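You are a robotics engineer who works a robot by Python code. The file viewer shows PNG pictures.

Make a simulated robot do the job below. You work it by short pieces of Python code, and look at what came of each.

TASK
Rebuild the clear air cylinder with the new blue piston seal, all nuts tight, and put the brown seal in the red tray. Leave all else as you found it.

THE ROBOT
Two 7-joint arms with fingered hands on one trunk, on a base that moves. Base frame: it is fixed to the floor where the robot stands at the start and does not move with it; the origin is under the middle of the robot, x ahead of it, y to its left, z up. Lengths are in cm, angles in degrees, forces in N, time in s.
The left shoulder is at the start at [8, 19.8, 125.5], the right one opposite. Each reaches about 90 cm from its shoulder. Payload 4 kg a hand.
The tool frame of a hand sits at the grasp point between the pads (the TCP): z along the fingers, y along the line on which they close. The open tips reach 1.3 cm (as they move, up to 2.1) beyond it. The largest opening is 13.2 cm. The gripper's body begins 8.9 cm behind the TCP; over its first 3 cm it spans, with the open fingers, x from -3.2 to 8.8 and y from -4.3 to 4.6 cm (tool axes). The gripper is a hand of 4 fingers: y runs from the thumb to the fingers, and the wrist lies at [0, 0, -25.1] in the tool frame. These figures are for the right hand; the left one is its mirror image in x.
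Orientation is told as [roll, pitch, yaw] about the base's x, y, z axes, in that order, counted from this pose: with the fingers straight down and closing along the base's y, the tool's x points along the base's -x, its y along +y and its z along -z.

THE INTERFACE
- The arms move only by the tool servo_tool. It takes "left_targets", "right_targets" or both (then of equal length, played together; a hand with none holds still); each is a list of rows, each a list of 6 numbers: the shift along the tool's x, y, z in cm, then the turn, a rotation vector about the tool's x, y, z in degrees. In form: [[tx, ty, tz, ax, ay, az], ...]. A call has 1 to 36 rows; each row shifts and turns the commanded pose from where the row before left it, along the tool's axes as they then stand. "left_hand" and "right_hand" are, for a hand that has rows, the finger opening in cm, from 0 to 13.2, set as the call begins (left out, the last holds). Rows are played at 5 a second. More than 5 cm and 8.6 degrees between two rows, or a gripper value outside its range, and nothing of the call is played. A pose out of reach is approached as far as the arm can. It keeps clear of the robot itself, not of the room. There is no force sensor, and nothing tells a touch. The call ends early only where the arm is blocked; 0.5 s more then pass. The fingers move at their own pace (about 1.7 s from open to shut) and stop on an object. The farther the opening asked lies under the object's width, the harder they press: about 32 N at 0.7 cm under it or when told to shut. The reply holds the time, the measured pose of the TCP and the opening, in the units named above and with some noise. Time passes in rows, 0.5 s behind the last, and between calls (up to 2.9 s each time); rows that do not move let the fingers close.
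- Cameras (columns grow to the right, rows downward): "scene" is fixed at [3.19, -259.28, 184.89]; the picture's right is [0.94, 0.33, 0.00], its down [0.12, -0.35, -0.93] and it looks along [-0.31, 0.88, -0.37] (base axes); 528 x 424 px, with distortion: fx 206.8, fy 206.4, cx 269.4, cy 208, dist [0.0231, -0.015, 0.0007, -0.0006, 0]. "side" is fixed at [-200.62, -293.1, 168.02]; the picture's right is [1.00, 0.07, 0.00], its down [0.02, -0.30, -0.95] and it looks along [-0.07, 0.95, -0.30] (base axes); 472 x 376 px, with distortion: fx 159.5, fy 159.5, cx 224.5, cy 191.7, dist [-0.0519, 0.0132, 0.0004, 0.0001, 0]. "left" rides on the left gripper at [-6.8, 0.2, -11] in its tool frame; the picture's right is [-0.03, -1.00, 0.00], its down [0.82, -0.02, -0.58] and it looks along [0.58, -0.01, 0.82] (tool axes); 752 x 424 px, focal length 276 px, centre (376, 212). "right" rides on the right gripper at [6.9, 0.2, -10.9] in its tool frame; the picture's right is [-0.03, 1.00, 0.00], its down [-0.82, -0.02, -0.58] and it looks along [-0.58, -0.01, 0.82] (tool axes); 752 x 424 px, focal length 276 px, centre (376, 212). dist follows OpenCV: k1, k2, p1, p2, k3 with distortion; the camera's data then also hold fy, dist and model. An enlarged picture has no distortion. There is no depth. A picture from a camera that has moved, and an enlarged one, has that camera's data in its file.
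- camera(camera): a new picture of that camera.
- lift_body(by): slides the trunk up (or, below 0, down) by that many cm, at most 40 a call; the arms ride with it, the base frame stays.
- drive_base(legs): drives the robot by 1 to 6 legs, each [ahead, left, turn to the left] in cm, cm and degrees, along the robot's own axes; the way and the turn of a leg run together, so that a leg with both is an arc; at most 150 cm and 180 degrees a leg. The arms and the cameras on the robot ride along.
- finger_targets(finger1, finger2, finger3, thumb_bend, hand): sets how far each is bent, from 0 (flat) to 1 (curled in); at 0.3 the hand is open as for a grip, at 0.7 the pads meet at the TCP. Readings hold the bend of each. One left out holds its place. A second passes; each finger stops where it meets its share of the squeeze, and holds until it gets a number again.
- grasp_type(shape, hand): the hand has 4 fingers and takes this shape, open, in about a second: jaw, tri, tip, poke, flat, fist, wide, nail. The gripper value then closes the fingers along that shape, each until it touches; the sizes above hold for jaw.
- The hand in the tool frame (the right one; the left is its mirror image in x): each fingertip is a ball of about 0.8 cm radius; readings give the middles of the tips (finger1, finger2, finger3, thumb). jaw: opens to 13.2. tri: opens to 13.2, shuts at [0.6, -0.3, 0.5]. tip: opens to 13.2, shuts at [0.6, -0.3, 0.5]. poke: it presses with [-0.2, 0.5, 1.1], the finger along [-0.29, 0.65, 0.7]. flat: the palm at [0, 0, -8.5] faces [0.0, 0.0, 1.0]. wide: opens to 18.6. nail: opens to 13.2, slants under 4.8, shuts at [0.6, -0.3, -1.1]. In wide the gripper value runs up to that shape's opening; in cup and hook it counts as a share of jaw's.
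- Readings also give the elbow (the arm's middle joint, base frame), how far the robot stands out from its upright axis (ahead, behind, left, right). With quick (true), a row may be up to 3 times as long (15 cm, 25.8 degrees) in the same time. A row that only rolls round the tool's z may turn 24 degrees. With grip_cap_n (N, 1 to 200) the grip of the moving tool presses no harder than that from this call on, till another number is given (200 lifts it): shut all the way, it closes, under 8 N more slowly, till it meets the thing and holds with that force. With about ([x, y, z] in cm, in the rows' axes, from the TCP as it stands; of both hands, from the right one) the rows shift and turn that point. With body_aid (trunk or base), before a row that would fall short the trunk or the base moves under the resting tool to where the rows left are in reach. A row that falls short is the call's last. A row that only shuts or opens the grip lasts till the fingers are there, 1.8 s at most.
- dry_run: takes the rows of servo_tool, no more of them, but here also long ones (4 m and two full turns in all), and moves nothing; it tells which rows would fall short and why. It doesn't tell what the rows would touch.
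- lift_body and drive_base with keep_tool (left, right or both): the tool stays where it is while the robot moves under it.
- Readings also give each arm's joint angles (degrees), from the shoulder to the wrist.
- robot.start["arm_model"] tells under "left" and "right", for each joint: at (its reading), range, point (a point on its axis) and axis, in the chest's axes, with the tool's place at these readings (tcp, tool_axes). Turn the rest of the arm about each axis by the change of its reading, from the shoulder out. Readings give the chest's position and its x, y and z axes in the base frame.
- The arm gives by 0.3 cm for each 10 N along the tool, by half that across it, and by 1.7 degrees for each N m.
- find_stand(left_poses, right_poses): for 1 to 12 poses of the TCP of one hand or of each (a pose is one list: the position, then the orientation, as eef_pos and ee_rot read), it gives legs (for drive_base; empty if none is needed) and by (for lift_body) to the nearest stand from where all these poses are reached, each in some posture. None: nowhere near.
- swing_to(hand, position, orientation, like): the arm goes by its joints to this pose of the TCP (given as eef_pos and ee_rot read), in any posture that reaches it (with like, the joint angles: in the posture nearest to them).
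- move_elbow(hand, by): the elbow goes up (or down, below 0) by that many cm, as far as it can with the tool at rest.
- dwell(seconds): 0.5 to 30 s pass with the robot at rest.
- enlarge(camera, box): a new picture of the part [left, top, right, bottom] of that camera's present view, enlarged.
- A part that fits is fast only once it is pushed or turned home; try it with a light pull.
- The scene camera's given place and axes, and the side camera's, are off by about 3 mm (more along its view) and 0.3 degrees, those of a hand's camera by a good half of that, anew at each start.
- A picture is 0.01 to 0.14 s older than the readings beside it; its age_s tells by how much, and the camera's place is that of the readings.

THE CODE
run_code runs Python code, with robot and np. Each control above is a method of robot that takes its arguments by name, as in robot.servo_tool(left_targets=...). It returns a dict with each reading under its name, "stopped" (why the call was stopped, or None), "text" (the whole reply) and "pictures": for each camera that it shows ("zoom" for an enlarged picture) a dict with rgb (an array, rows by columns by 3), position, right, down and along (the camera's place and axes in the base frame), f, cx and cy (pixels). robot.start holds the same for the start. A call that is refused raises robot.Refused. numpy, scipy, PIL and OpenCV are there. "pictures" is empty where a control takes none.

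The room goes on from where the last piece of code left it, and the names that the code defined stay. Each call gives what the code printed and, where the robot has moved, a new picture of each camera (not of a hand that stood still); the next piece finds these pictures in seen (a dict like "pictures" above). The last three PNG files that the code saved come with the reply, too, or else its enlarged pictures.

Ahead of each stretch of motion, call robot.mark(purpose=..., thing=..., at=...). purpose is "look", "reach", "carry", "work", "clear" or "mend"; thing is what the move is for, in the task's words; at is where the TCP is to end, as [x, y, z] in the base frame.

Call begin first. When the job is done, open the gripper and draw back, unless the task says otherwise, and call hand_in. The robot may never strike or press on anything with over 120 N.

Request:
begin()

```text
The code runs in /workdir/runs/start0.
t: 0.0
left_eef_pos: [49.01, 17.61, 92.02]
left_ee_rot: [0.0, 0.1, 0.0]
left_opening: 13.2
left_shape: jaw
left_bend: [0.3, 0.3, 0.3, 0.3]
left_fingertips: [[-1.74, 7.37, 0.46], [1.74, 7.42, 0.55], [1.84, -7.42, 0.49], [-1.82, -7.33, 0.55]]
left_joint angles: [-3.0, -16.4, 84.0, 50.3, 106.4, 163.2, -160.6]
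left_elbow: [20.2, 19.04, 106.46]
right_eef_pos: [49.13, -19.76, 95.3]
right_ee_rot: [0.0, 0.1, 0.0]
right_opening: 13.18
right_shape: jaw
right_bend: [0.3, 0.3, 0.3, 0.3]
right_fingertips: [[1.85, 7.38, 0.46], [-1.79, 7.4, 0.5], [-1.79, -7.34, 0.5], [1.84, -7.3, 0.5]]
right_joint angles: [0.1, -16.9, 94.8, 40.3, 105.8, 163.9, 15.7]
right_elbow: [20.13, -20.0, 109.39]
trunk travel left (down, up): [-66.4, 17.6]
robot x, y, heading: [-0.19, -0.03, -0.0]
stands out: [58.5, 27.5, 27.5, 28.1]
chest position: [0.36, -0.06, 125.31]
chest axes: [[1.0, 0.0, -0.0021], [0.0, 1.0, 0.0001], [0.0021, -0.0001, 1.0]]
at 0 s; pictures: scene, right, left, side
```

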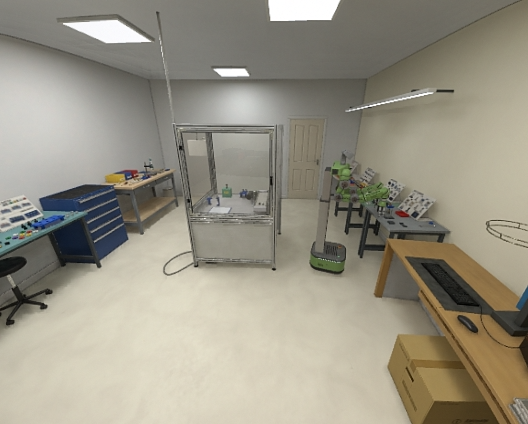

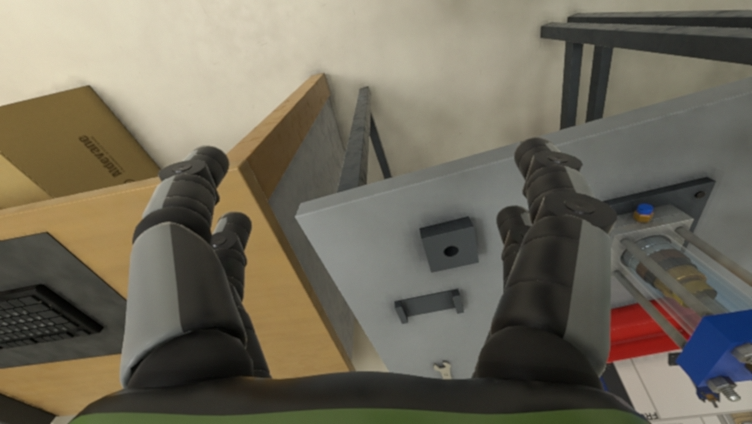

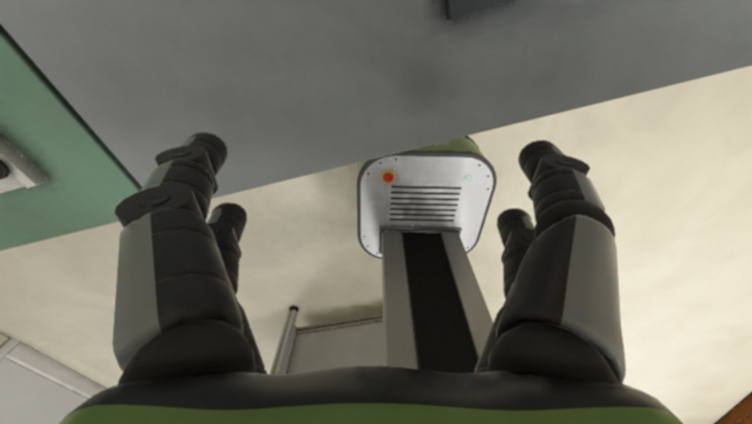

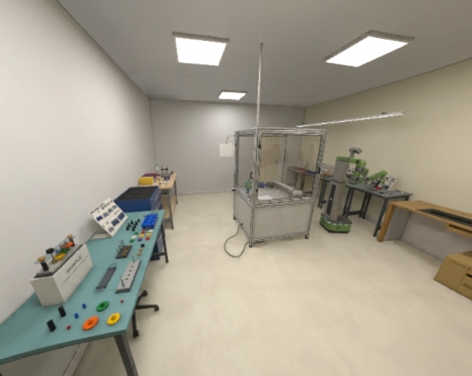

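```python
from PIL import Image
import numpy as np, json
print(robot.start.keys())
print(robot.start['arm_model'])
for k,v in robot.start['pictures'].items():
    print(k,{a:(b if a!='rgb' else b.shape) for a,b in v.items()})
r=robot.enlarge(camera='scene',box=[340,160,460,260])
r=robot.enlarge(camera='side',box=[335,150,425,225])
r=robot.enlarge(camera='right',box=[552,160,752,424])
```

```text
dict_keys(['stopped', 'text', 't', 'left_eef_pos', 'left_ee_rot', 'left_opening', 'left_shape', 'left_bend', 'left_fingertips', 'left_joint angles', 'left_elbow', 'right_eef_pos', 'right_ee_rot', 'right_opening', 'right_shape', 'right_bend', 'right_fingertips', 'right_joint angles', 'right_elbow', 'trunk travel left (down, up)', 'robot x, y, heading', 'stands out', 'chest position', 'chest axes', 'pictures', 'arm_model'])
{'left': {'at': [-2.96, -16.36, 84.02, 50.3, 106.42, 163.23, -160.62], 'range': [[-107.0, 107.0], [-66.0, 124.0], [-26.0, 95.0], [2.0, 147.0], [-164.0, 164.0], [-164.0, 164.0], [-172.0, 172.0]], 'point': [[7.72, 19.76, 10.03], [7.74, 19.76, 0.03], [3.05, 20.0, -16.09], [19.94, 19.13, -19.11], [30.23, 18.6, -17.7], [48.52, 17.65, -7.93], [48.54, 17.65, -14.93]], 'axis': [[-0.0021, 0.0001, 1.0], [-0.0516, -0.9987, -0.0001], [-0.0516, -0.9987, -0.0001], [-0.0516, -0.9987, -0.0001], [-0.8812, 0.0456, -0.4706], [-0.8185, 0.2873, 0.4975], [-0.0032, 0.0, 1.0]], 'slides': [False, False, False, False, False, False, False], 'tcp': [48.6, 17.65, -33.07], 'tool_axes': [[-1.0, 0.0, -0.0032], [0.0, 1.0, 0.0], [0.0032, 0.0, -1.0]]}, 'right': {'at': [0.07, -16.94, 94.78, 40.28, 105.78, 163.91, 15.71], 'range': [[-107.0, 107.0], [-66.0, 124.0], [-26.0, 95.0], [2.0, 147.0], [-164.0, 164.0], [-164.0, 164.0], [-172.0, 172.0]], 'point': [[7.72, -19.75, 10.04], [7.74, -19.75, 0.03],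 [2.88, -19.74, -16.04], [20.06, -19.76, -16.02], [30.36, -19.77, -14.58], [48.64, -19.79, -4.76], [48.67, -19.79, -11.76]], 'axis': [[0.0021, -0.0001, -1.0], [-0.0012, -1.0, 0.0001], [-0.0012, -1.0, 0.0001], [-0.0012, -1.0, 0.0001], [0.881, -0.001, 0.4731], [0.8352, 0.2344, -0.4975], [0.0032, -0.0001, -1.0]], 'slides': [False, False, False, False, False, False, False], 'tcp': [48.72, -19.8, -29.9], 'tool_axes': [[-1.0, 0.0, -0.0032], [0.0, 1.0, -0.0001], [0.0032, -0.0001, -1.0]]}}
scene {'position': array([   3.19, -259.28,  184.89]), 'right': array([0.9437, 0.3309, 0.    ]), 'down': array([ 0.1225, -0.3492, -0.929 ]), 'along': array([-0.3074,  0.8767, -0.3701]), 'f': 206.8, 'cx': 269.4, 'cy': 208.0, 'fy': 206.4, 'dist': array([ 0.0231, -0.015 ,  0.0007, -0.0006,  0.    ]), 'model': 'radial', 'age_s': 0.135, 'rgb': (424, 528, 3)}
right {'position': array([ 42.24, -19.82, 106.18]), 'right': array([2.430e-02, 9.997e-01, 5.000e-04]), 'down': array([ 0.8162, -0.0202,  0.5773]), 'along': array([ 0.5772, -0.0137, -0.8165]), 'f': 276.0, 'cx': 376.0, 'cy': 212.0, 'age_s': 0.122, 'rgb': (424, 752, 3)}
left {'position': array([ 55.83,  17.9 , 102.99]), 'right': array([ 2.350e-02, -9.997e-01,  6.000e-04]), 'down': array([-0.815 , -0.0188,  0.5792]), 'along': array([-0.579 , -0.0141, -0.8153]), 'f': 276.0, 'cx': 376.0, 'cy': 212.0, 'age_s': 0.107, 'rgb': (424, 752, 3)}
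side {'position': array([-200.62, -293.1 ,  168.02]), 'right': array([0.9975, 0.0705, 0.    ]), 'down': array([ 0.0215, -0.3041, -0.9524]), 'along': array([-0.0672,  0.95  , -0.3049]), 'f': 159.5, 'cx': 224.5, 'cy': 191.7, 'fy': 159.5, 'dist': array([-0.0519,  0.0132,  0.0004,  0.0001,  0.    ]), 'model': 'radial', 'age_s': 0.135, 'rgb': (376, 472, 3)}
at 0 s; pictures: 002_zoom.png, 003_zoom.png, 004_zoom.png
```

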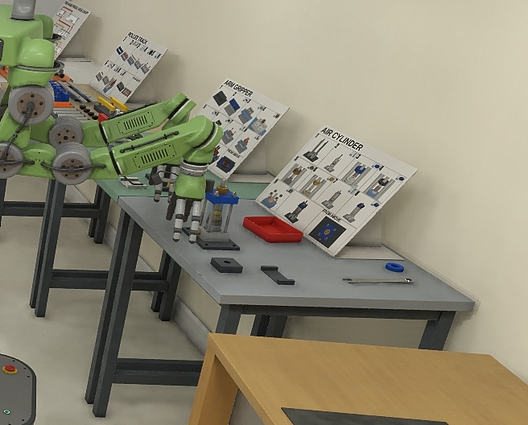

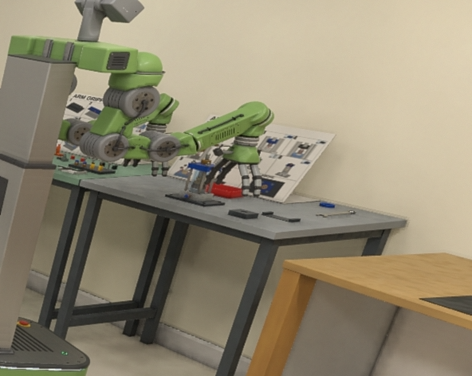

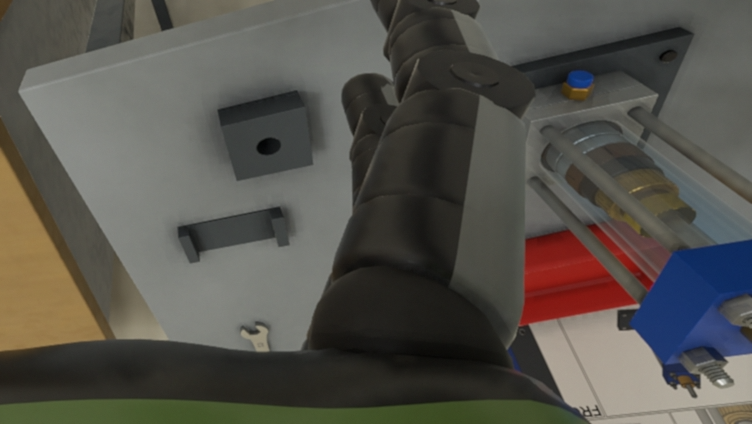

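```python
def save(r,name,key='zoom',scale=1):
    im=Image.fromarray(r['pictures'][key]['rgb'] if 'pictures' in r else r[key]['rgb'])
    if scale!=1: im=im.resize((int(im.width*scale),int(im.height*scale)),Image.LANCZOS)
    im.save(name)
r=robot.enlarge(camera='scene',box=[395,185,440,221]); save(r,'a.png',scale=2.5)
print({a:(b if a!='rgb' else b.shape) for a,b in r['pictures']['zoom'].items()})
r=robot.enlarge(camera='scene',box=[372,192,416,227]); save(r,'b.png',scale=2.5)
r=robot.enlarge(camera='scene',box=[400,205,450,240]); save(r,'c.png',scale=2.5)
```

```text
{'position': array([   3.19, -259.28,  184.89]), 'right': array([0.9437, 0.3309, 0.    ]), 'down': array([ 0.1225, -0.3492, -0.929 ]), 'along': array([-0.3074,  0.8767, -0.3701]), 'f': 2450.2, 'cx': -1479.1, 'cy': 272.1, 'age_s': 0.135, 'rgb': (425, 528, 3)}
at 0 s; pictures: a.png, b.png, c.png
```

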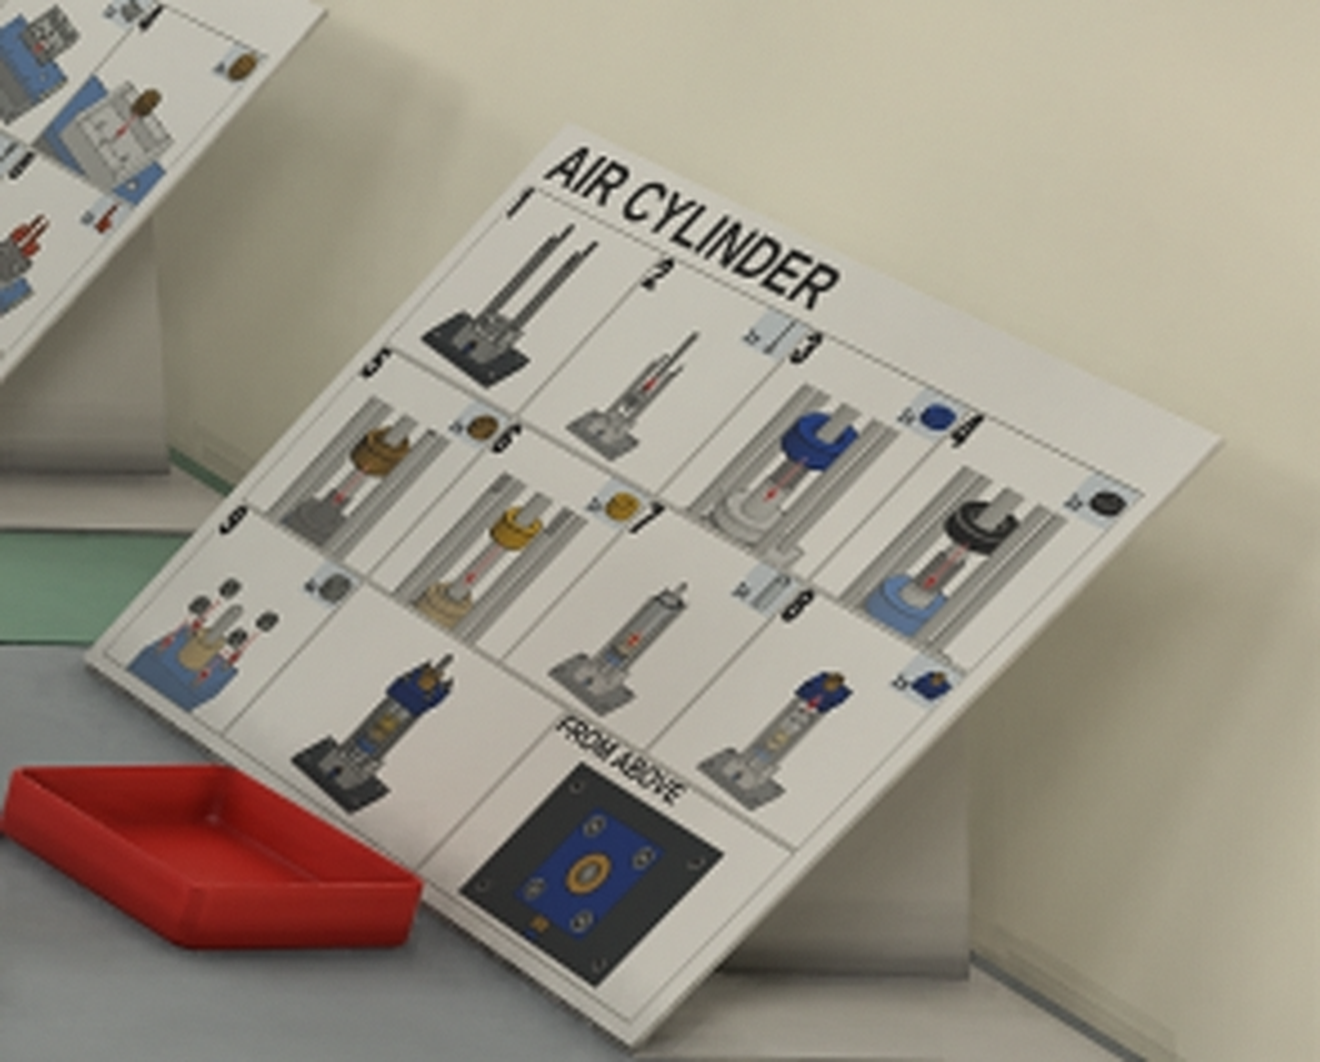

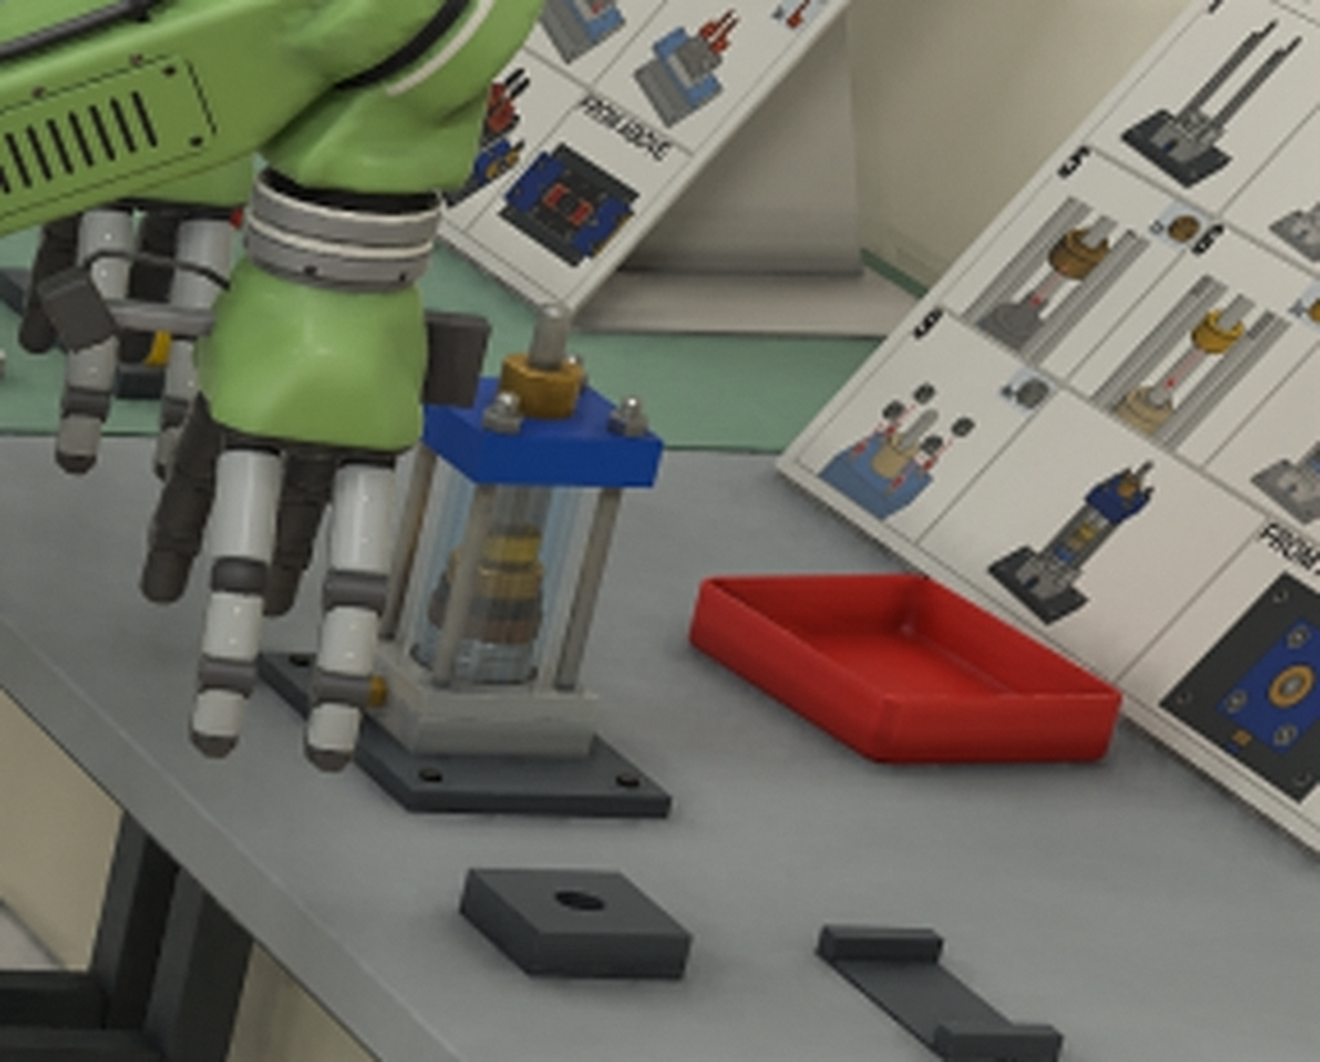

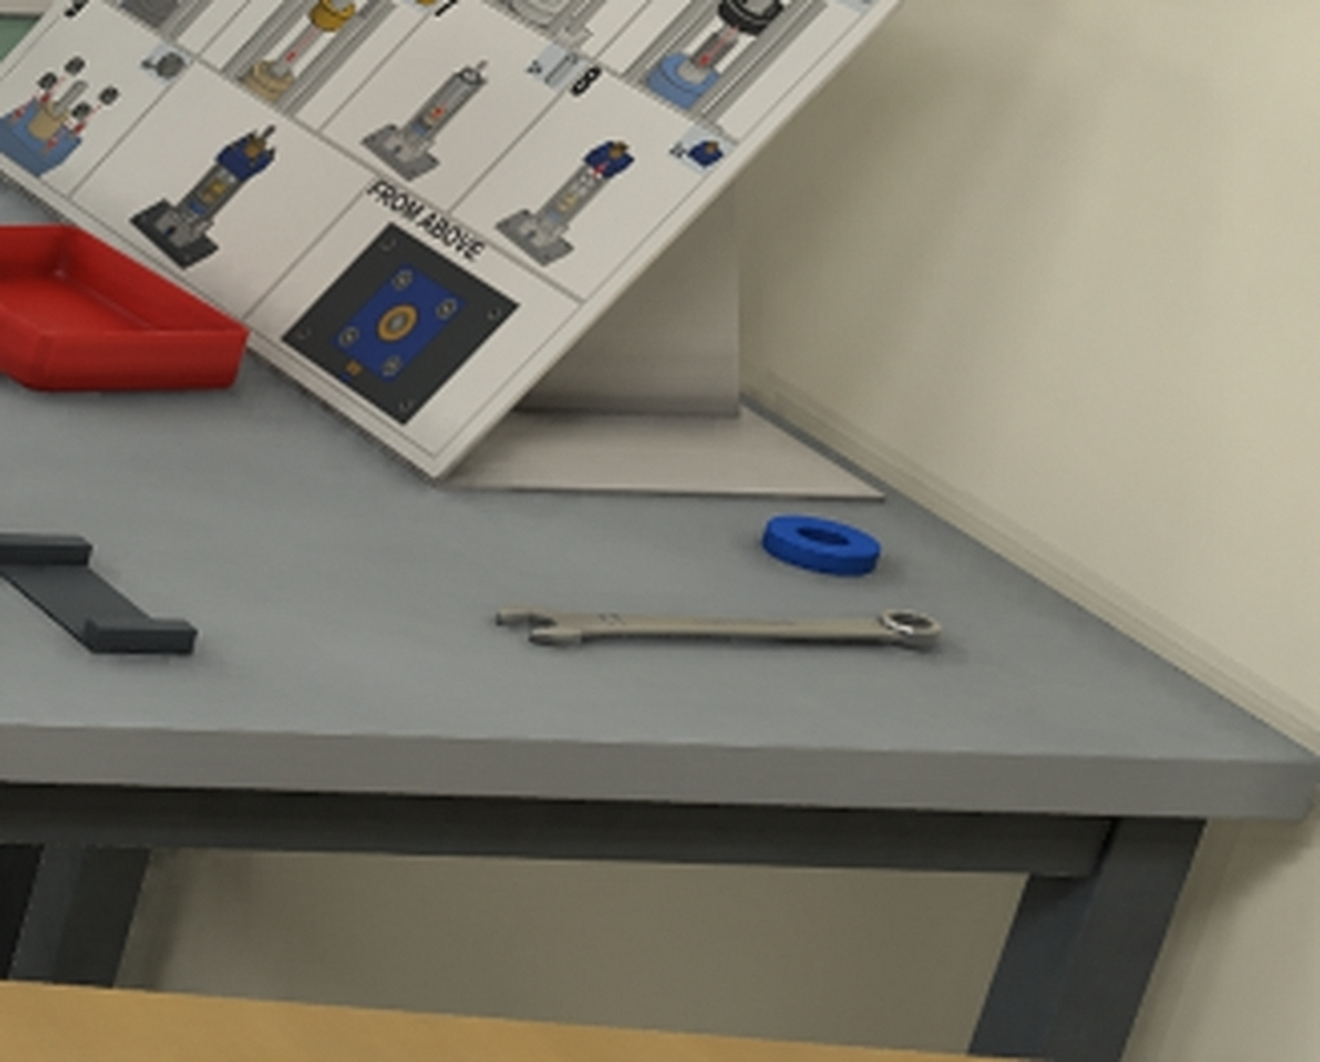

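```python
r=robot.enlarge(camera='right',box=[600,190,752,340]); save(r,'a.png',scale=1.8)
r=robot.enlarge(camera='right',box=[640,310,752,424]); save(r,'b.png',scale=1.8)
r=robot.enlarge(camera='side',box=[364,172,400,198]); save(r,'c.png',scale=2.5)
```

```text
at 0 s; pictures: a.png, b.png, c.png
```

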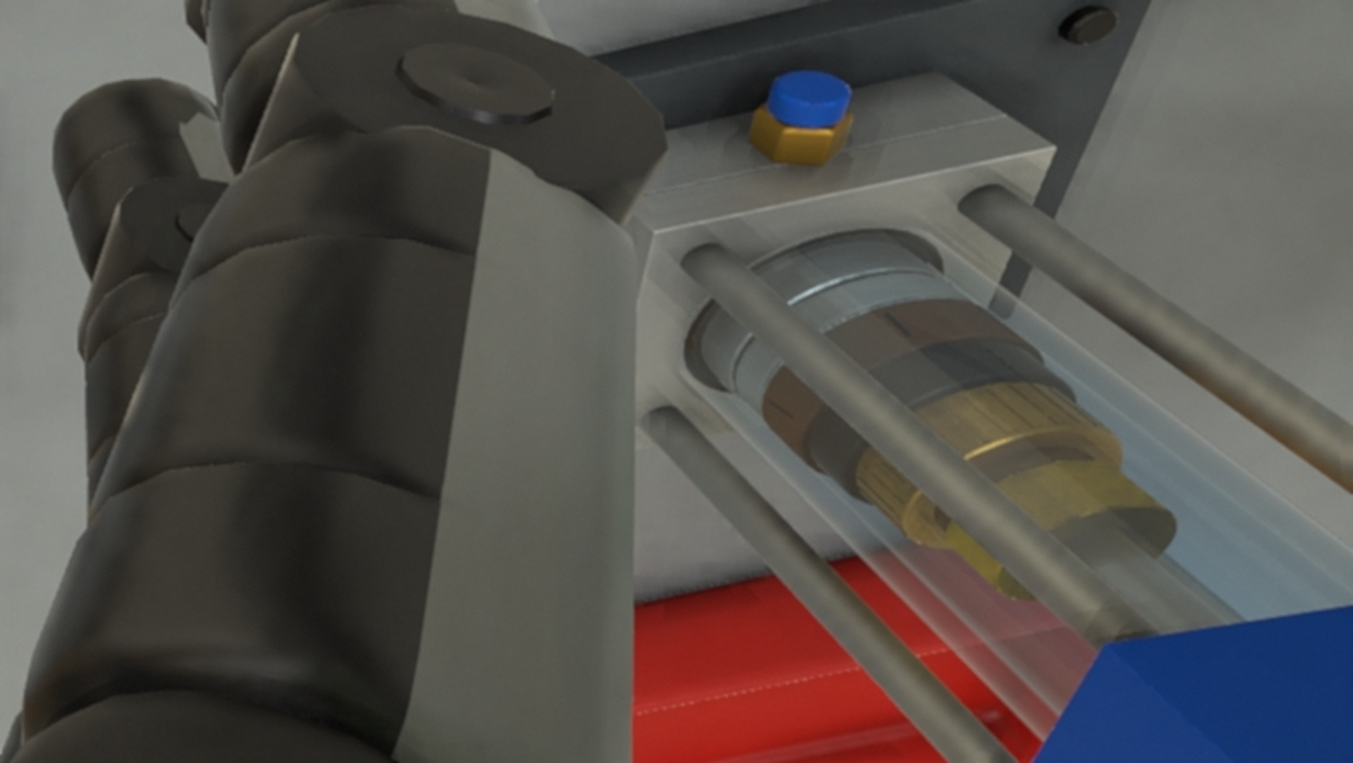

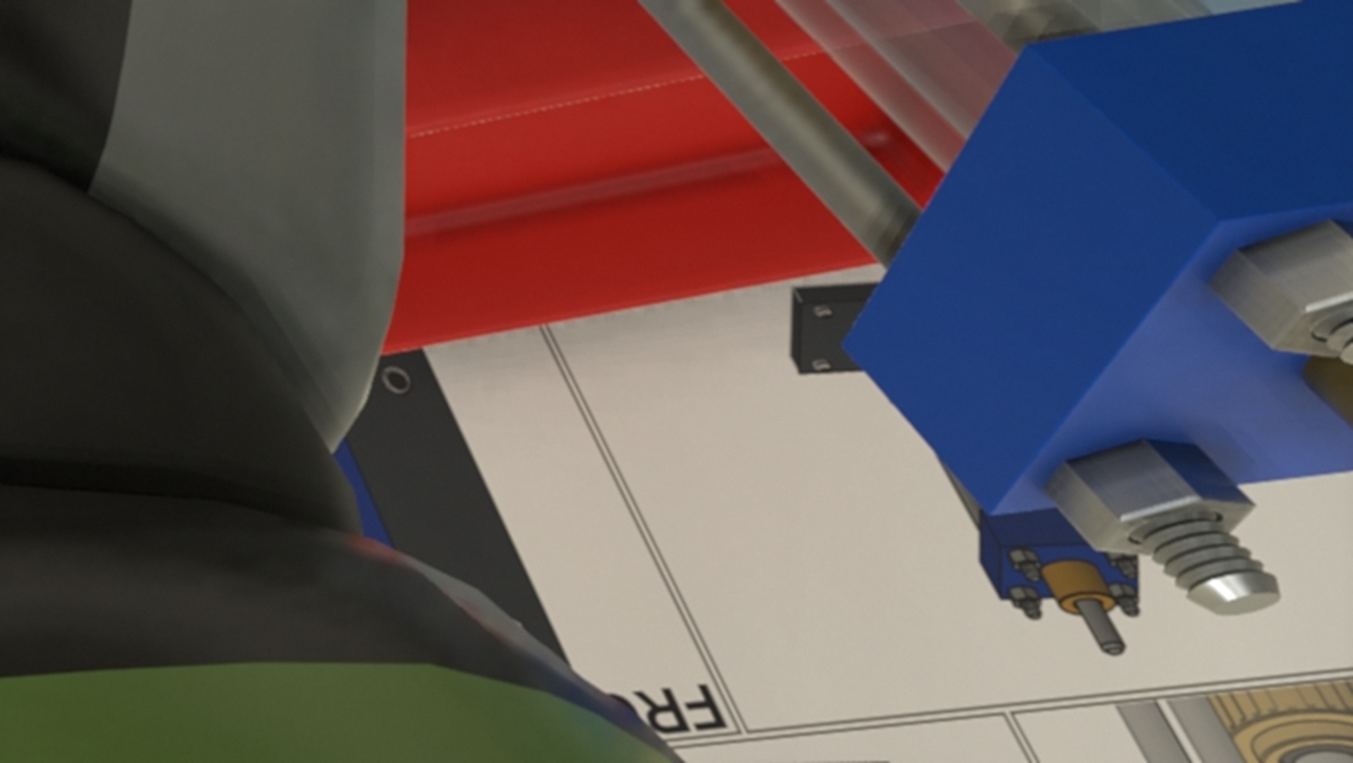

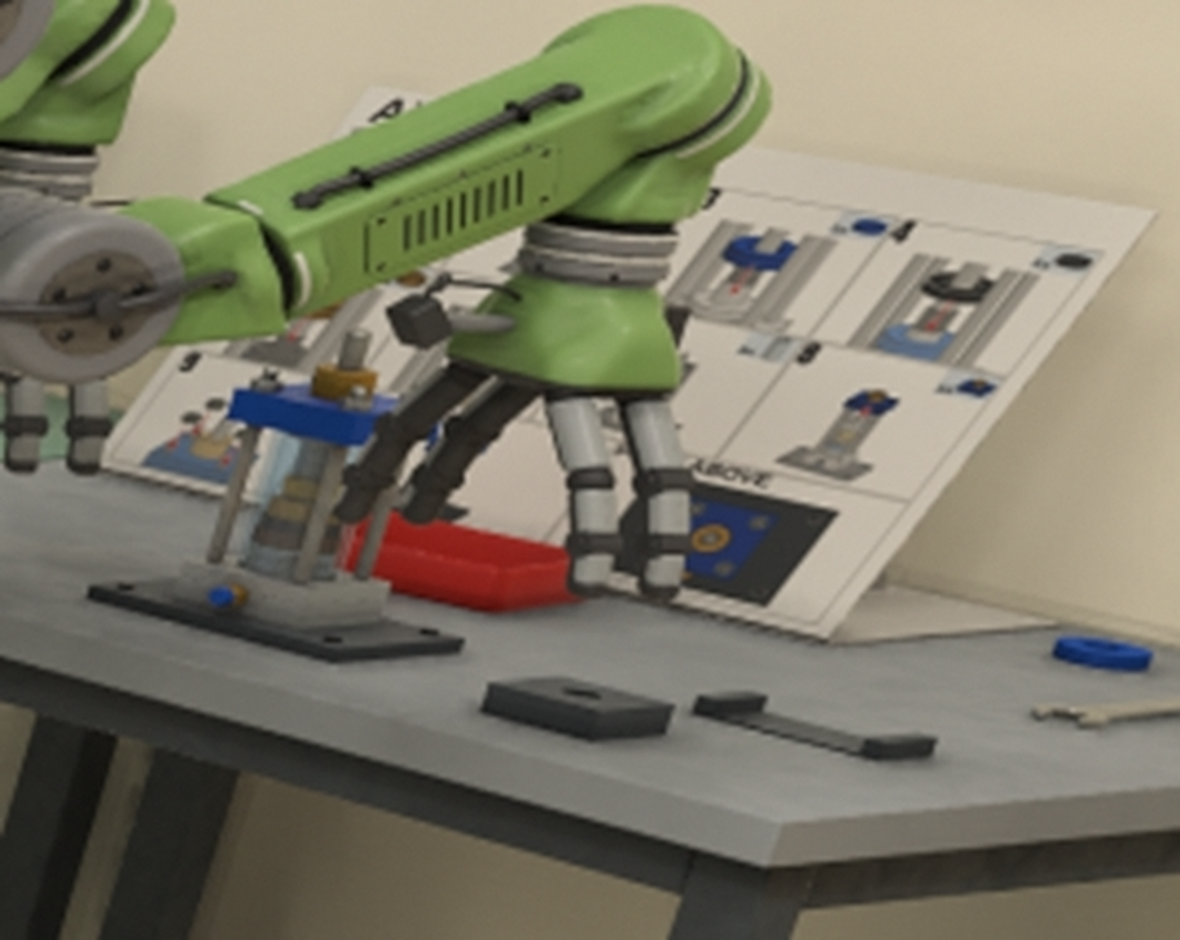

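```python
import cv2
from scipy.spatial.transform import Rotation as Rot
from scipy.optimize import least_squares
np.set_printoptions(precision=2,suppress=True,linewidth=150)
def zoom(cam,box,name=None,scale=1):
    r=robot.enlarge(camera=cam,box=[int(b) for b in box]); p=dict(r['pictures']['zoom'])
    if scale!=1:
        im=cv2.resize(p['rgb'],None,fx=scale,fy=scale,interpolation=cv2.INTER_CUBIC)
        p['rgb']=im; p['f']*=scale; p['cx']=(p['cx']+.5)*scale-.5; p['cy']=(p['cy']+.5)*scale-.5
    if name: Image.fromarray(p['rgb']).save(name)
    return p
def ray(p,u,v):
    x=(u-p['cx'])/p['f']; y=(v-p['cy'])/p.get('fy',p['f'])
    if 'dist' in p:
        pt=cv2.undistortPoints(np.array([[[x,y]]],float),np.eye(3),np.array(p['dist'],float))[0,0]; x,y=pt
    d=x*np.array(p['right'])+y*np.array(p['down'])+np.array(p['along'])
    return np.array(p['position'],float),d/np.linalg.norm(d)
def proj(p,P):
    P=np.atleast_2d(P)-np.array(p['position'])
    z=P@np.array(p['along']); x=P@np.array(p['right'])/z; y=P@np.array(p['down'])/z
    if 'dist' in p:
        k1,k2,p1,p2,k3=p['dist']; r2=x*x+y*y; s=1+k1*r2+k2*r2**2+k3*r2**3
        x,y=x*s+2*p1*x*y+p2*(r2+2*x*x), y*s+p1*(r2+2*y*y)+2*p2*x*y
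    return np.stack([x*p['f']+p['cx'],y*p.get('fy',p['f'])+p['cy']],1)
def onz(p,u,v,z):
    o,d=ray(p,u,v); return o+d*(z-o[2])/d[2]
def tri(*obs):
    A=np.zeros((3,3));b=np.zeros(3)
    rs=[ray(*o) for o in obs]
    for o,d in rs:
        M=np.eye(3)-np.outer(d,d);A+=M;b+=M@o
    P=np.linalg.solve(A,b)
    return P,[round(float(np.linalg.norm(np.cross(P-o,d))),2) for o,d in rs]
S0=zoom('scene',[366,190,456,250],'a.png',2.6)
R0=zoom('right',[280,100,752,424],'b.png',2)
D0=zoom('side',[350,165,420,215],'c.png',2.8)
print(S0['rgb'].shape,R0['rgb'].shape,D0['rgb'].shape)
```

```text
(1105, 1373, 3) (848, 1504, 3) (1053, 1322, 3)
at 0 s; pictures: a.png, b.png, c.png
```

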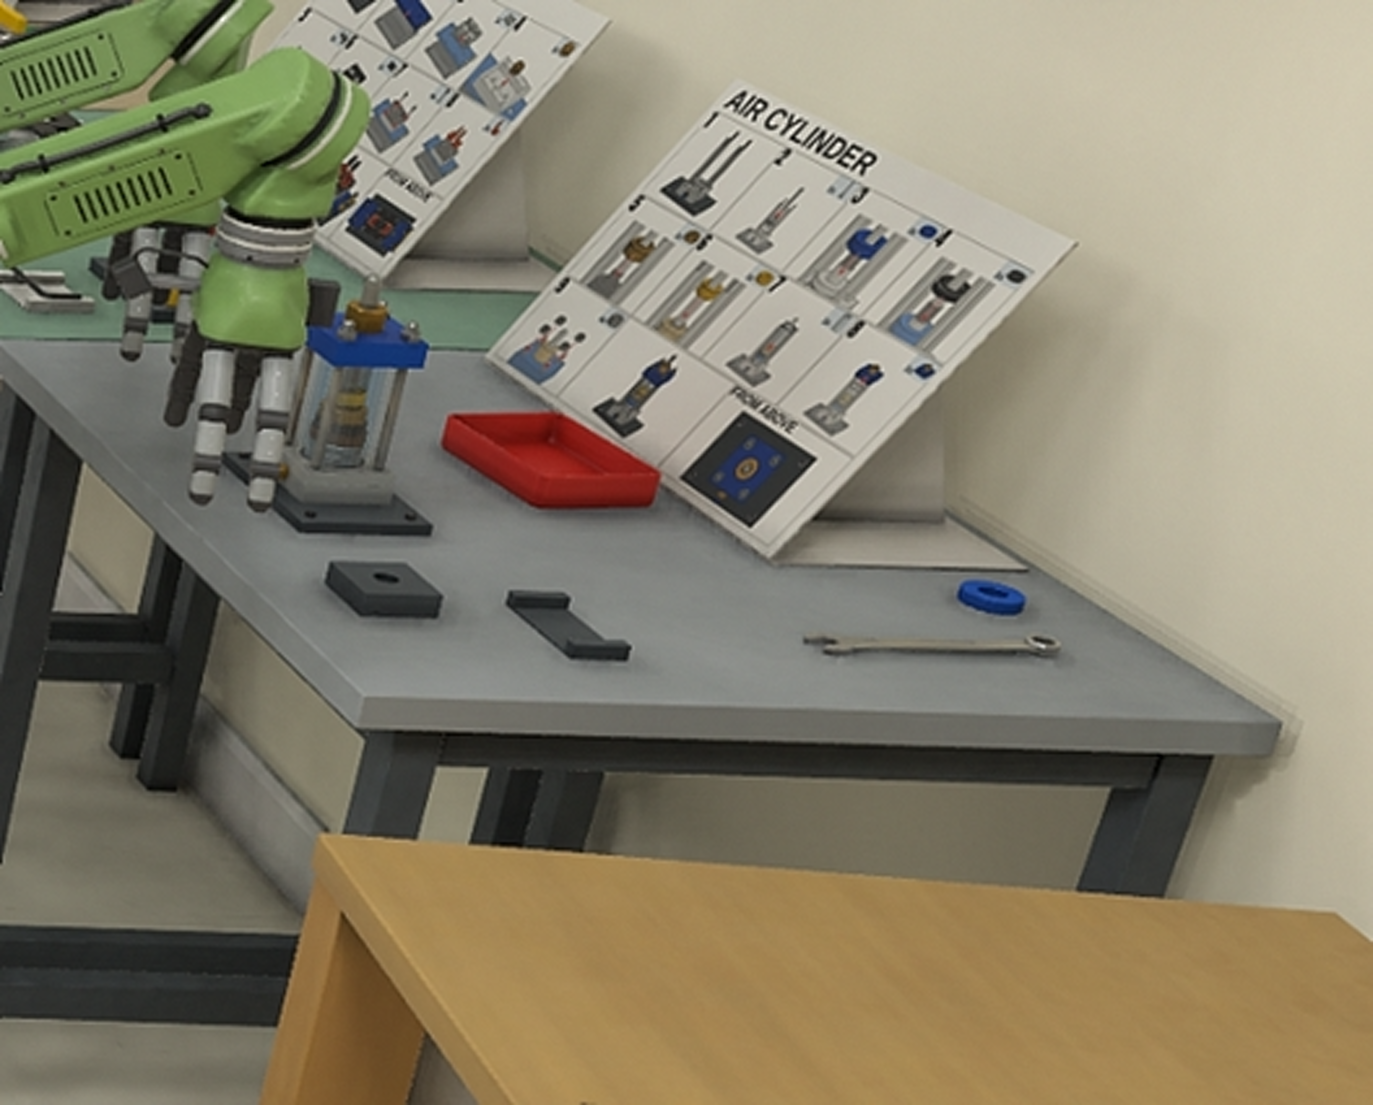

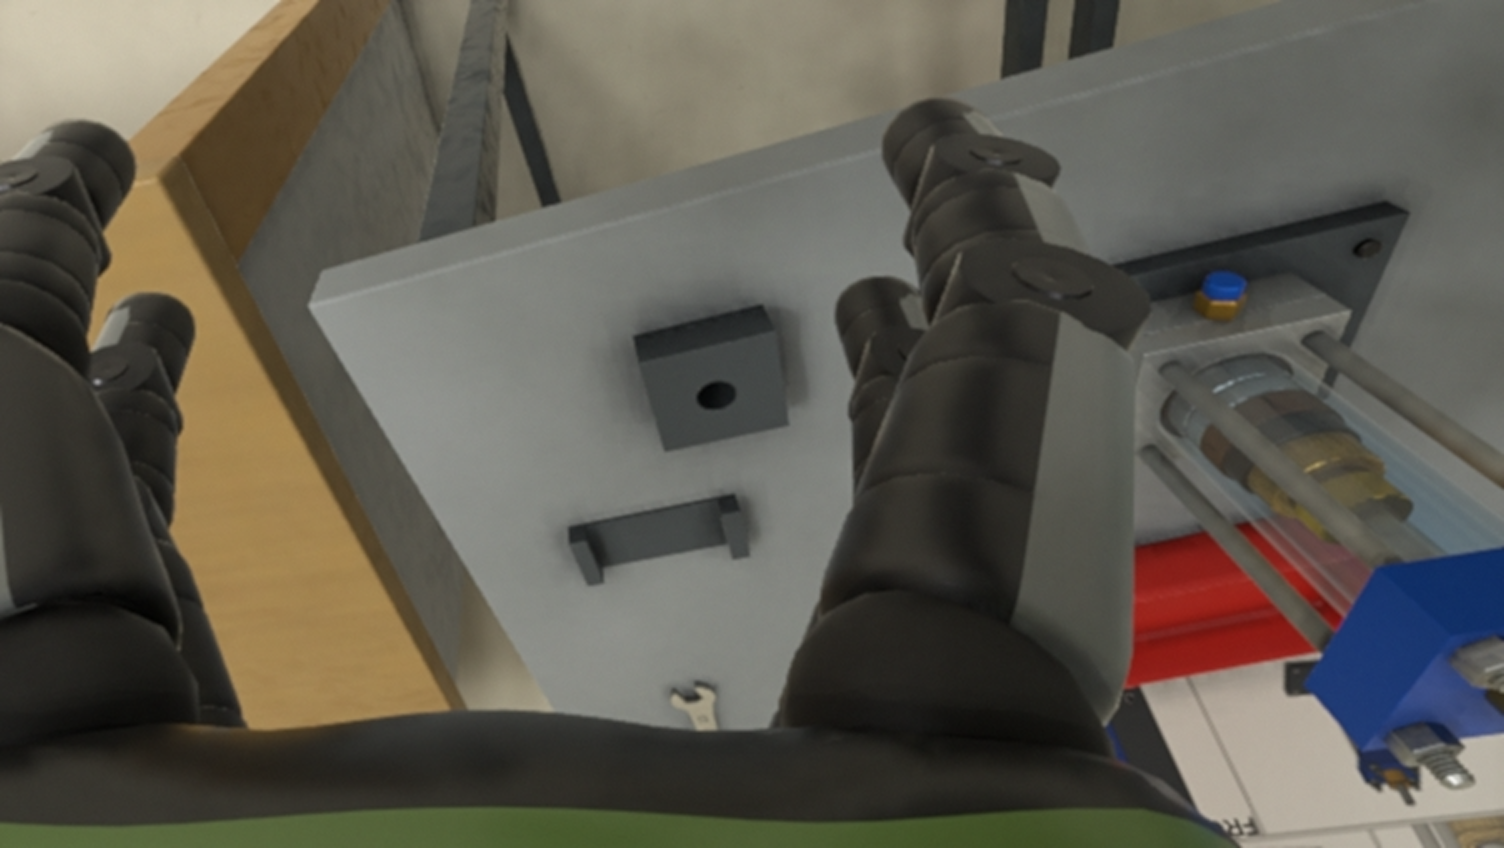

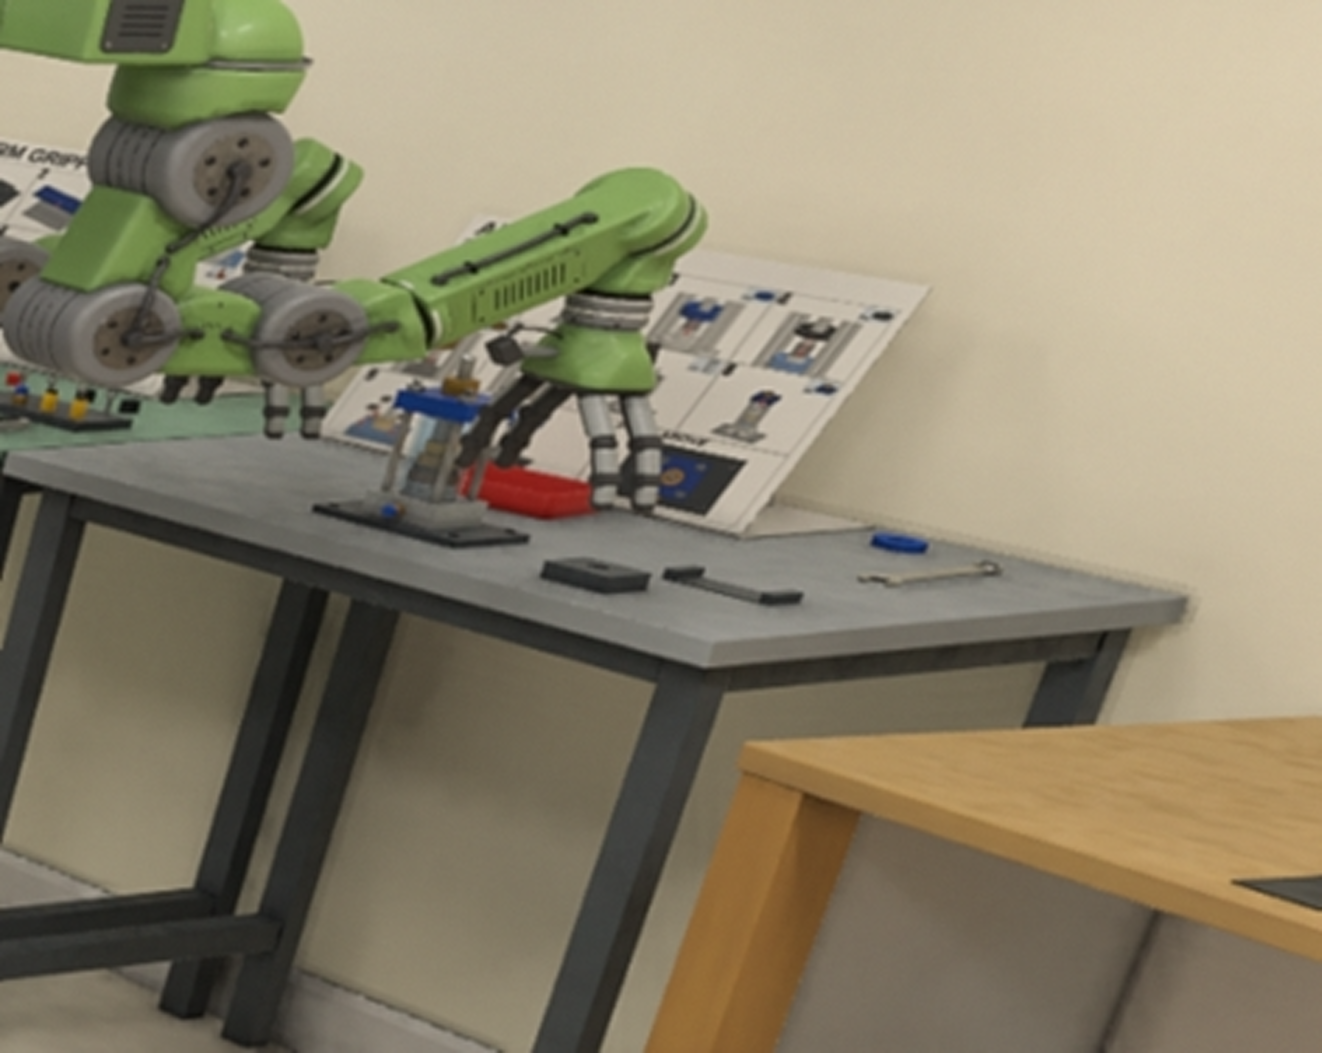

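```python
print('corner',tri((S0,362,697),(R0,311,305),(D0,709,641)))
print('block hole',tri((S0,386,577),(R0,716,395),(D0,598,565)))
print('cap corner near-right top',tri((S0,335,344),(R0,1436,657)))
print('cap corner far-right top',tri((S0,427,344),(R0,1358,751)))
print('stud top far right',tri((S0,412,325),(R0,1459,781)))
print('plate near-left top',tri((S0,222,455),(R0,1409,212),(D0,316,506)))
print('rod top',tri((S0,373,279),(D0,468,356)))
print('wrench open', tri((S0,835,644),(R0,695,703),(D0,880,579)))
for z in (77.5,78,78.5,79):
  print(z)
  for n,uv in dict(corner=(362,697),farR=(1280,722),seal=(992,594),wr_open=(820,644),wr_ring=(1042,644),trayA=(443,447),trayB=(535,506),trayC=(653,506),plac_r=(772,558),plac_l=(485,358),cr1=(507,607),cr2=(570,658),cr3=(628,658),plate1=(300,533),plate2=(431,534)).items():
    print('  ',n,onz(S0,*uv,z))
```

```text
corner (array([ 59.4 , -28.87,  81.39]), [0.46, 0.62, 0.39])
block hole (array([ 63.12, -11.99,  83.59]), [0.35, 0.43, 0.32])
cap corner near-right top (array([59.09,  0.69, 97.04]), [0.44, 0.44])
cap corner far-right top (array([65.94,  4.05, 96.45]), [0.22, 0.22])
stud top far right (array([64.82,  4.86, 97.63]), [0.26, 0.26])
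plate near-left top (array([55.81, 13.23, 82.08]), [0.46, 0.44, 0.13])
rod top (array([ 62.17,   8.08, 100.  ]), [0.3, 0.3])
wrench open (array([92.58, -9.29, 81.95]), [0.57, 0.61, 0.4])
77.5
   corner [ 61.09 -21.28  77.5 ]
   farR [122.13  -3.93  77.5 ]
   seal [110.09  14.03  77.5 ]
   wr_open [94.94 -0.38 77.5 ]
   wr_ring [110.62   5.11  77.5 ]
   trayA [75.76 32.66 77.5 ]
   trayB [80.45 21.23 77.5 ]
   trayC [89.6  24.43 77.5 ]
   plac_r [95.92 16.   77.5 ]
   plac_l [83.53 57.44 77.5 ]
   cr1 [74.19 -0.98 77.5 ]
   cr2 [76.74 -9.21 77.5 ]
   cr3 [80.8  -7.78 77.5 ]
   plate1 [61.38  8.91 77.5 ]
   plate2 [71.31 12.19 77.5 ]
78
   corner [ 60.82 -22.39  78.  ]
   farR [121.58  -5.11  78.  ]
   seal [109.59  12.76  78.  ]
   wr_open [94.51 -1.59 78.  ]
   wr_ring [110.12   3.88  78.  ]
   trayA [75.42 31.3  78.  ]
   trayB [80.09 19.92 78.  ]
   trayC [89.2  23.11 78.  ]
   plac_r [95.49 14.72 78.  ]
   plac_l [83.16 55.96 78.  ]
   cr1 [73.86 -2.18 78.  ]
   cr2 [ 76.4  -10.37  78.  ]
   cr3 [80.44 -8.95 78.  ]
   plate1 [61.11  7.66 78.  ]
   plate2 [70.99 10.93 78.  ]
78.5
   corner [ 60.55 -23.49  78.5 ]
   farR [121.03  -6.3   78.5 ]
   seal [109.09  11.48  78.5 ]
   wr_open [94.08 -2.79 78.5 ]
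   wr_ring [109.62   2.65  78.5 ]
   trayA [75.09 29.94 78.5 ]
   trayB [79.73 18.61 78.5 ]
   trayC [88.79 21.79 78.5 ]
   plac_r [95.06 13.44 78.5 ]
   plac_l [82.79 54.49 78.5 ]
   cr1 [73.53 -3.39 78.5 ]
   cr2 [ 76.06 -11.54  78.5 ]
   cr3 [ 80.08 -10.13  78.5 ]
   plate1 [60.84  6.42 78.5 ]
   plate2 [70.67  9.66 78.5 ]
79
   corner [ 60.28 -24.6   79.  ]
   farR [120.47  -7.49  79.  ]
   seal [108.59  10.21  79.  ]
   wr_open [93.66 -4.   79.  ]
   wr_ring [109.12   1.42  79.  ]
   trayA [74.75 28.58 79.  ]
   trayB [79.37 17.31 79.  ]
   trayC [88.39 20.47 79.  ]
   plac_r [94.63 12.16 79.  ]
   plac_l [82.41 53.01 79.  ]
   cr1 [73.2  -4.59 79.  ]
   cr2 [ 75.72 -12.7   79.  ]
   cr3 [ 79.72 -11.3   79.  ]
   plate1 [60.56  5.17 79.  ]
   plate2 [70.36  8.4  79.  ]
at 0 s; pictures: none, as the robot has not moved
```

```python
z=81.4
for n,uv in dict(corner=(362,697),farR=(1280,722),nearL=(0,343),seal=(992,598),wr_open=(820,644),wr_ring=(1042,646),trayA=(443,447),trayB=(535,506),trayC=(653,506),plac_r=(772,558),plac_l=(485,358),cr1=(507,607),cr2=(570,658),cr3=(628,658),plate1=(300,533),plate2=(431,534)).items():
    print('  ',n,onz(S0,*uv,z))
print('plac top r',tri((S0,1078,242),(D0,931,286)))
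print('plac top l',tri((S0,738,80),(D0,474,214)))
print('nearL', onz(D0,8,452,z))
print('desk corner',tri((S0,323,835),(D0,747,742)))
L0=robot.start['pictures']['left']
print(onz(L0,218,196,z),onz(L0,752,64,z),onz(L0,447,18,z), onz(L0,0,25,z), onz(L0,140,188,z))
print(onz(R0,311,305,z),onz(R0,1370,15,z))
help(robot)
```

```text
corner [ 58.99 -29.92  81.4 ]
   farR [117.82 -13.2   81.4 ]
   nearL [40.39 35.71 81.4 ]
   seal [105.97   3.3   81.4 ]
   wr_open [91.61 -9.79 81.4 ]
   wr_ring [106.6   -4.87  81.4 ]
   trayA [73.13 22.06 81.4 ]
   trayB [77.64 11.04 81.4 ]
   trayC [86.46 14.13 81.4 ]
   plac_r [92.56  6.   81.4 ]
   plac_l [80.62 45.94 81.4 ]
   cr1 [ 71.62 -10.36  81.4 ]
   cr2 [ 74.07 -18.29  81.4 ]
   cr3 [ 77.98 -16.92  81.4 ]
   plate1 [59.26 -0.83 81.4 ]
   plate2 [68.83  2.33 81.4 ]
plac top r (array([106.93,  10.16, 107.65]), [0.36, 0.36])
plac top l (array([ 95.36,  50.88, 107.43]), [0.39, 0.39])
nearL [39.88 37.06 81.4 ]
desk corner (array([ 56.74, -37.51,  74.37]), [0.22, 0.22])
[41.97 32.12 81.4 ] [53.72 -8.31 81.4 ] [55.83 13.34 81.4 ] [54.78 42.21 81.4 ] [42.66 38.9  81.4 ]
[ 60.13 -29.15  81.4 ] [49.18  8.09 81.4 ]
Help on Robot in module __main__ object:

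class Robot(builtins.object)
 |  Methods defined here:
 |
 |  __getattr__(self, name)
 |
 |  __init__(self)
 |      Initialize self.  See help(type(self)) for accurate signature.
 |
 |  ----------------------------------------------------------------------
 |  Data descriptors defined here:
 |
 |  __dict__
 |      dictionary for instance variables
 |
 |  __weakref__
 |      list of weak references to the object
 |
 |  ----------------------------------------------------------------------
 |  Data and other attributes defined here:
 |
 |  Refused = <class '__main__.Refused'>
at 0 s; pictures: none, as the robot has not moved
```

```python
AM=robot.start['arm_model']
R_DOWN=np.array([[-1,0,0],[0,1,0],[0,0,-1.]])
def rpy2R(r): return Rot.from_euler('xyz',r,degrees=True).as_matrix()@R_DOWN
def R2rpy(R): return Rot.from_matrix(R@R_DOWN.T).as_euler('xyz',degrees=True)
def fk(h,q,allpts=False):
    m=AM[h]; R=np.eye(3); t=np.zeros(3); pts=[]
    for i in range(7):
        a=np.array(m['axis'][i]); a=a/np.linalg.norm(a); p=np.array(m['point'][i])
        pts.append(R@p+t)
        Ri=Rot.from_rotvec(a*np.radians(q[i]-m['at'][i])).as_matrix()
        t=t+R@(p-Ri@p); R=R@Ri
    P=R@np.array(m['tcp'])+t; RR=R@np.array(m['tool_axes']).T
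    return (P,RR,np.array(pts)) if allpts else (P,RR)
def ik(h,P,R,q0,chest,head=0):
    C=Rot.from_euler('z',head,degrees=True).as_matrix()
    Pc=C.T@(np.array(P)-chest); Rc=C.T@R
    lo,hi=np.array(AM[h]['range']).T
    def f(q):
        p,r=fk(h,q); return np.r_[p-Pc,Rot.from_matrix(r@Rc.T).as_rotvec()*30,0.002*(q-q0)]
    s=least_squares(f,np.clip(q0,lo+.1,hi-.1),bounds=(lo,hi))
    return s.x,np.linalg.norm(s.fun[:6])
q0=np.array(AM['right']['at'])
for dz in (0,-10,-20,-30,-40):
  for pitch in (0,-20,-40):
    out=[]
    for d in range(20,100,2):
        q,e=ik('right',[8+d,-19.8,dz],rpy2R([0,pitch,0]),q0,np.zeros(3))
        if e<0.1: out.append(d)
    print('tcp dz',dz,'pitch',pitch,(out[0],out[-1]) if out else None)
print(rpy2R([0,-30,0]))
print(robot.find_stand(right_poses=[[106,3.3,82,0,0,16],[62,6,97,0,0,16]])['text'])
print(robot.find_stand(right_poses=[[106,3.3,82,0,-30,16],[62,6,97,0,0,16]])['text'])
print(robot.find_stand(right_poses=[[99,-7,82,0,0,16]])['text'])
```

```text
tcp dz 0 pitch 0 None
tcp dz 0 pitch -20 (54, 68)
tcp dz 0 pitch -40 (50, 76)
tcp dz -10 pitch 0 (58, 62)
tcp dz -10 pitch -20 (52, 70)
tcp dz -10 pitch -40 (40, 80)
tcp dz -20 pitch 0 (48, 64)
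tcp dz -20 pitch -20 (44, 72)
tcp dz -20 pitch -40 (24, 80)
tcp dz -30 pitch 0 (42, 64)
tcp dz -30 pitch -20 (20, 72)
tcp dz -30 pitch -40 (26, 78)
tcp dz -40 pitch 0 (20, 62)
tcp dz -40 pitch -20 (20, 70)
tcp dz -40 pitch -40 (22, 74)
[[-0.87  0.    0.5 ]
 [ 0.    1.    0.  ]
 [-0.5   0.   -0.87]]
legs: [[37.5, 0.0, 0.0], [0.0, 0.0, 30.0]]
by: 10.0
legs: [[37.5, 0.0, 0.0], [0.0, 0.0, 30.0]]
by: 10.0
legs: [[37.5, 0.0, 0.0], [0.0, 0.0, 15.0]]
by: -10.0
at 0 s; pictures: scene, side
```

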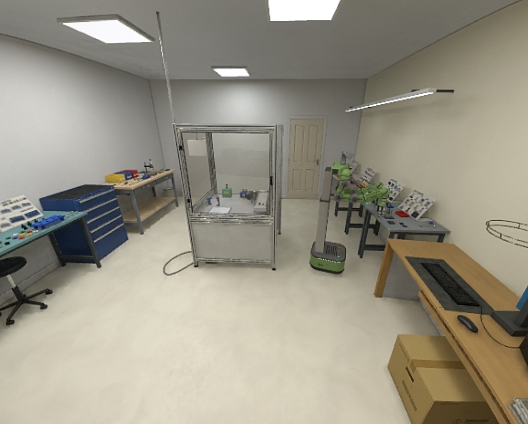

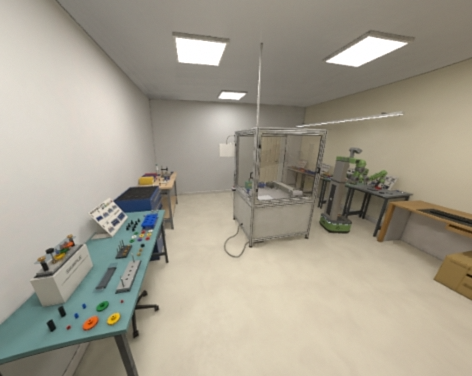

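```python
A=zoom('scene',[300,150,460,290],'a.png',2.4)
B=zoom('side',[310,145,420,245],'b.png',2.6)
```

```text
at 0 s; pictures: a.png, b.png
```

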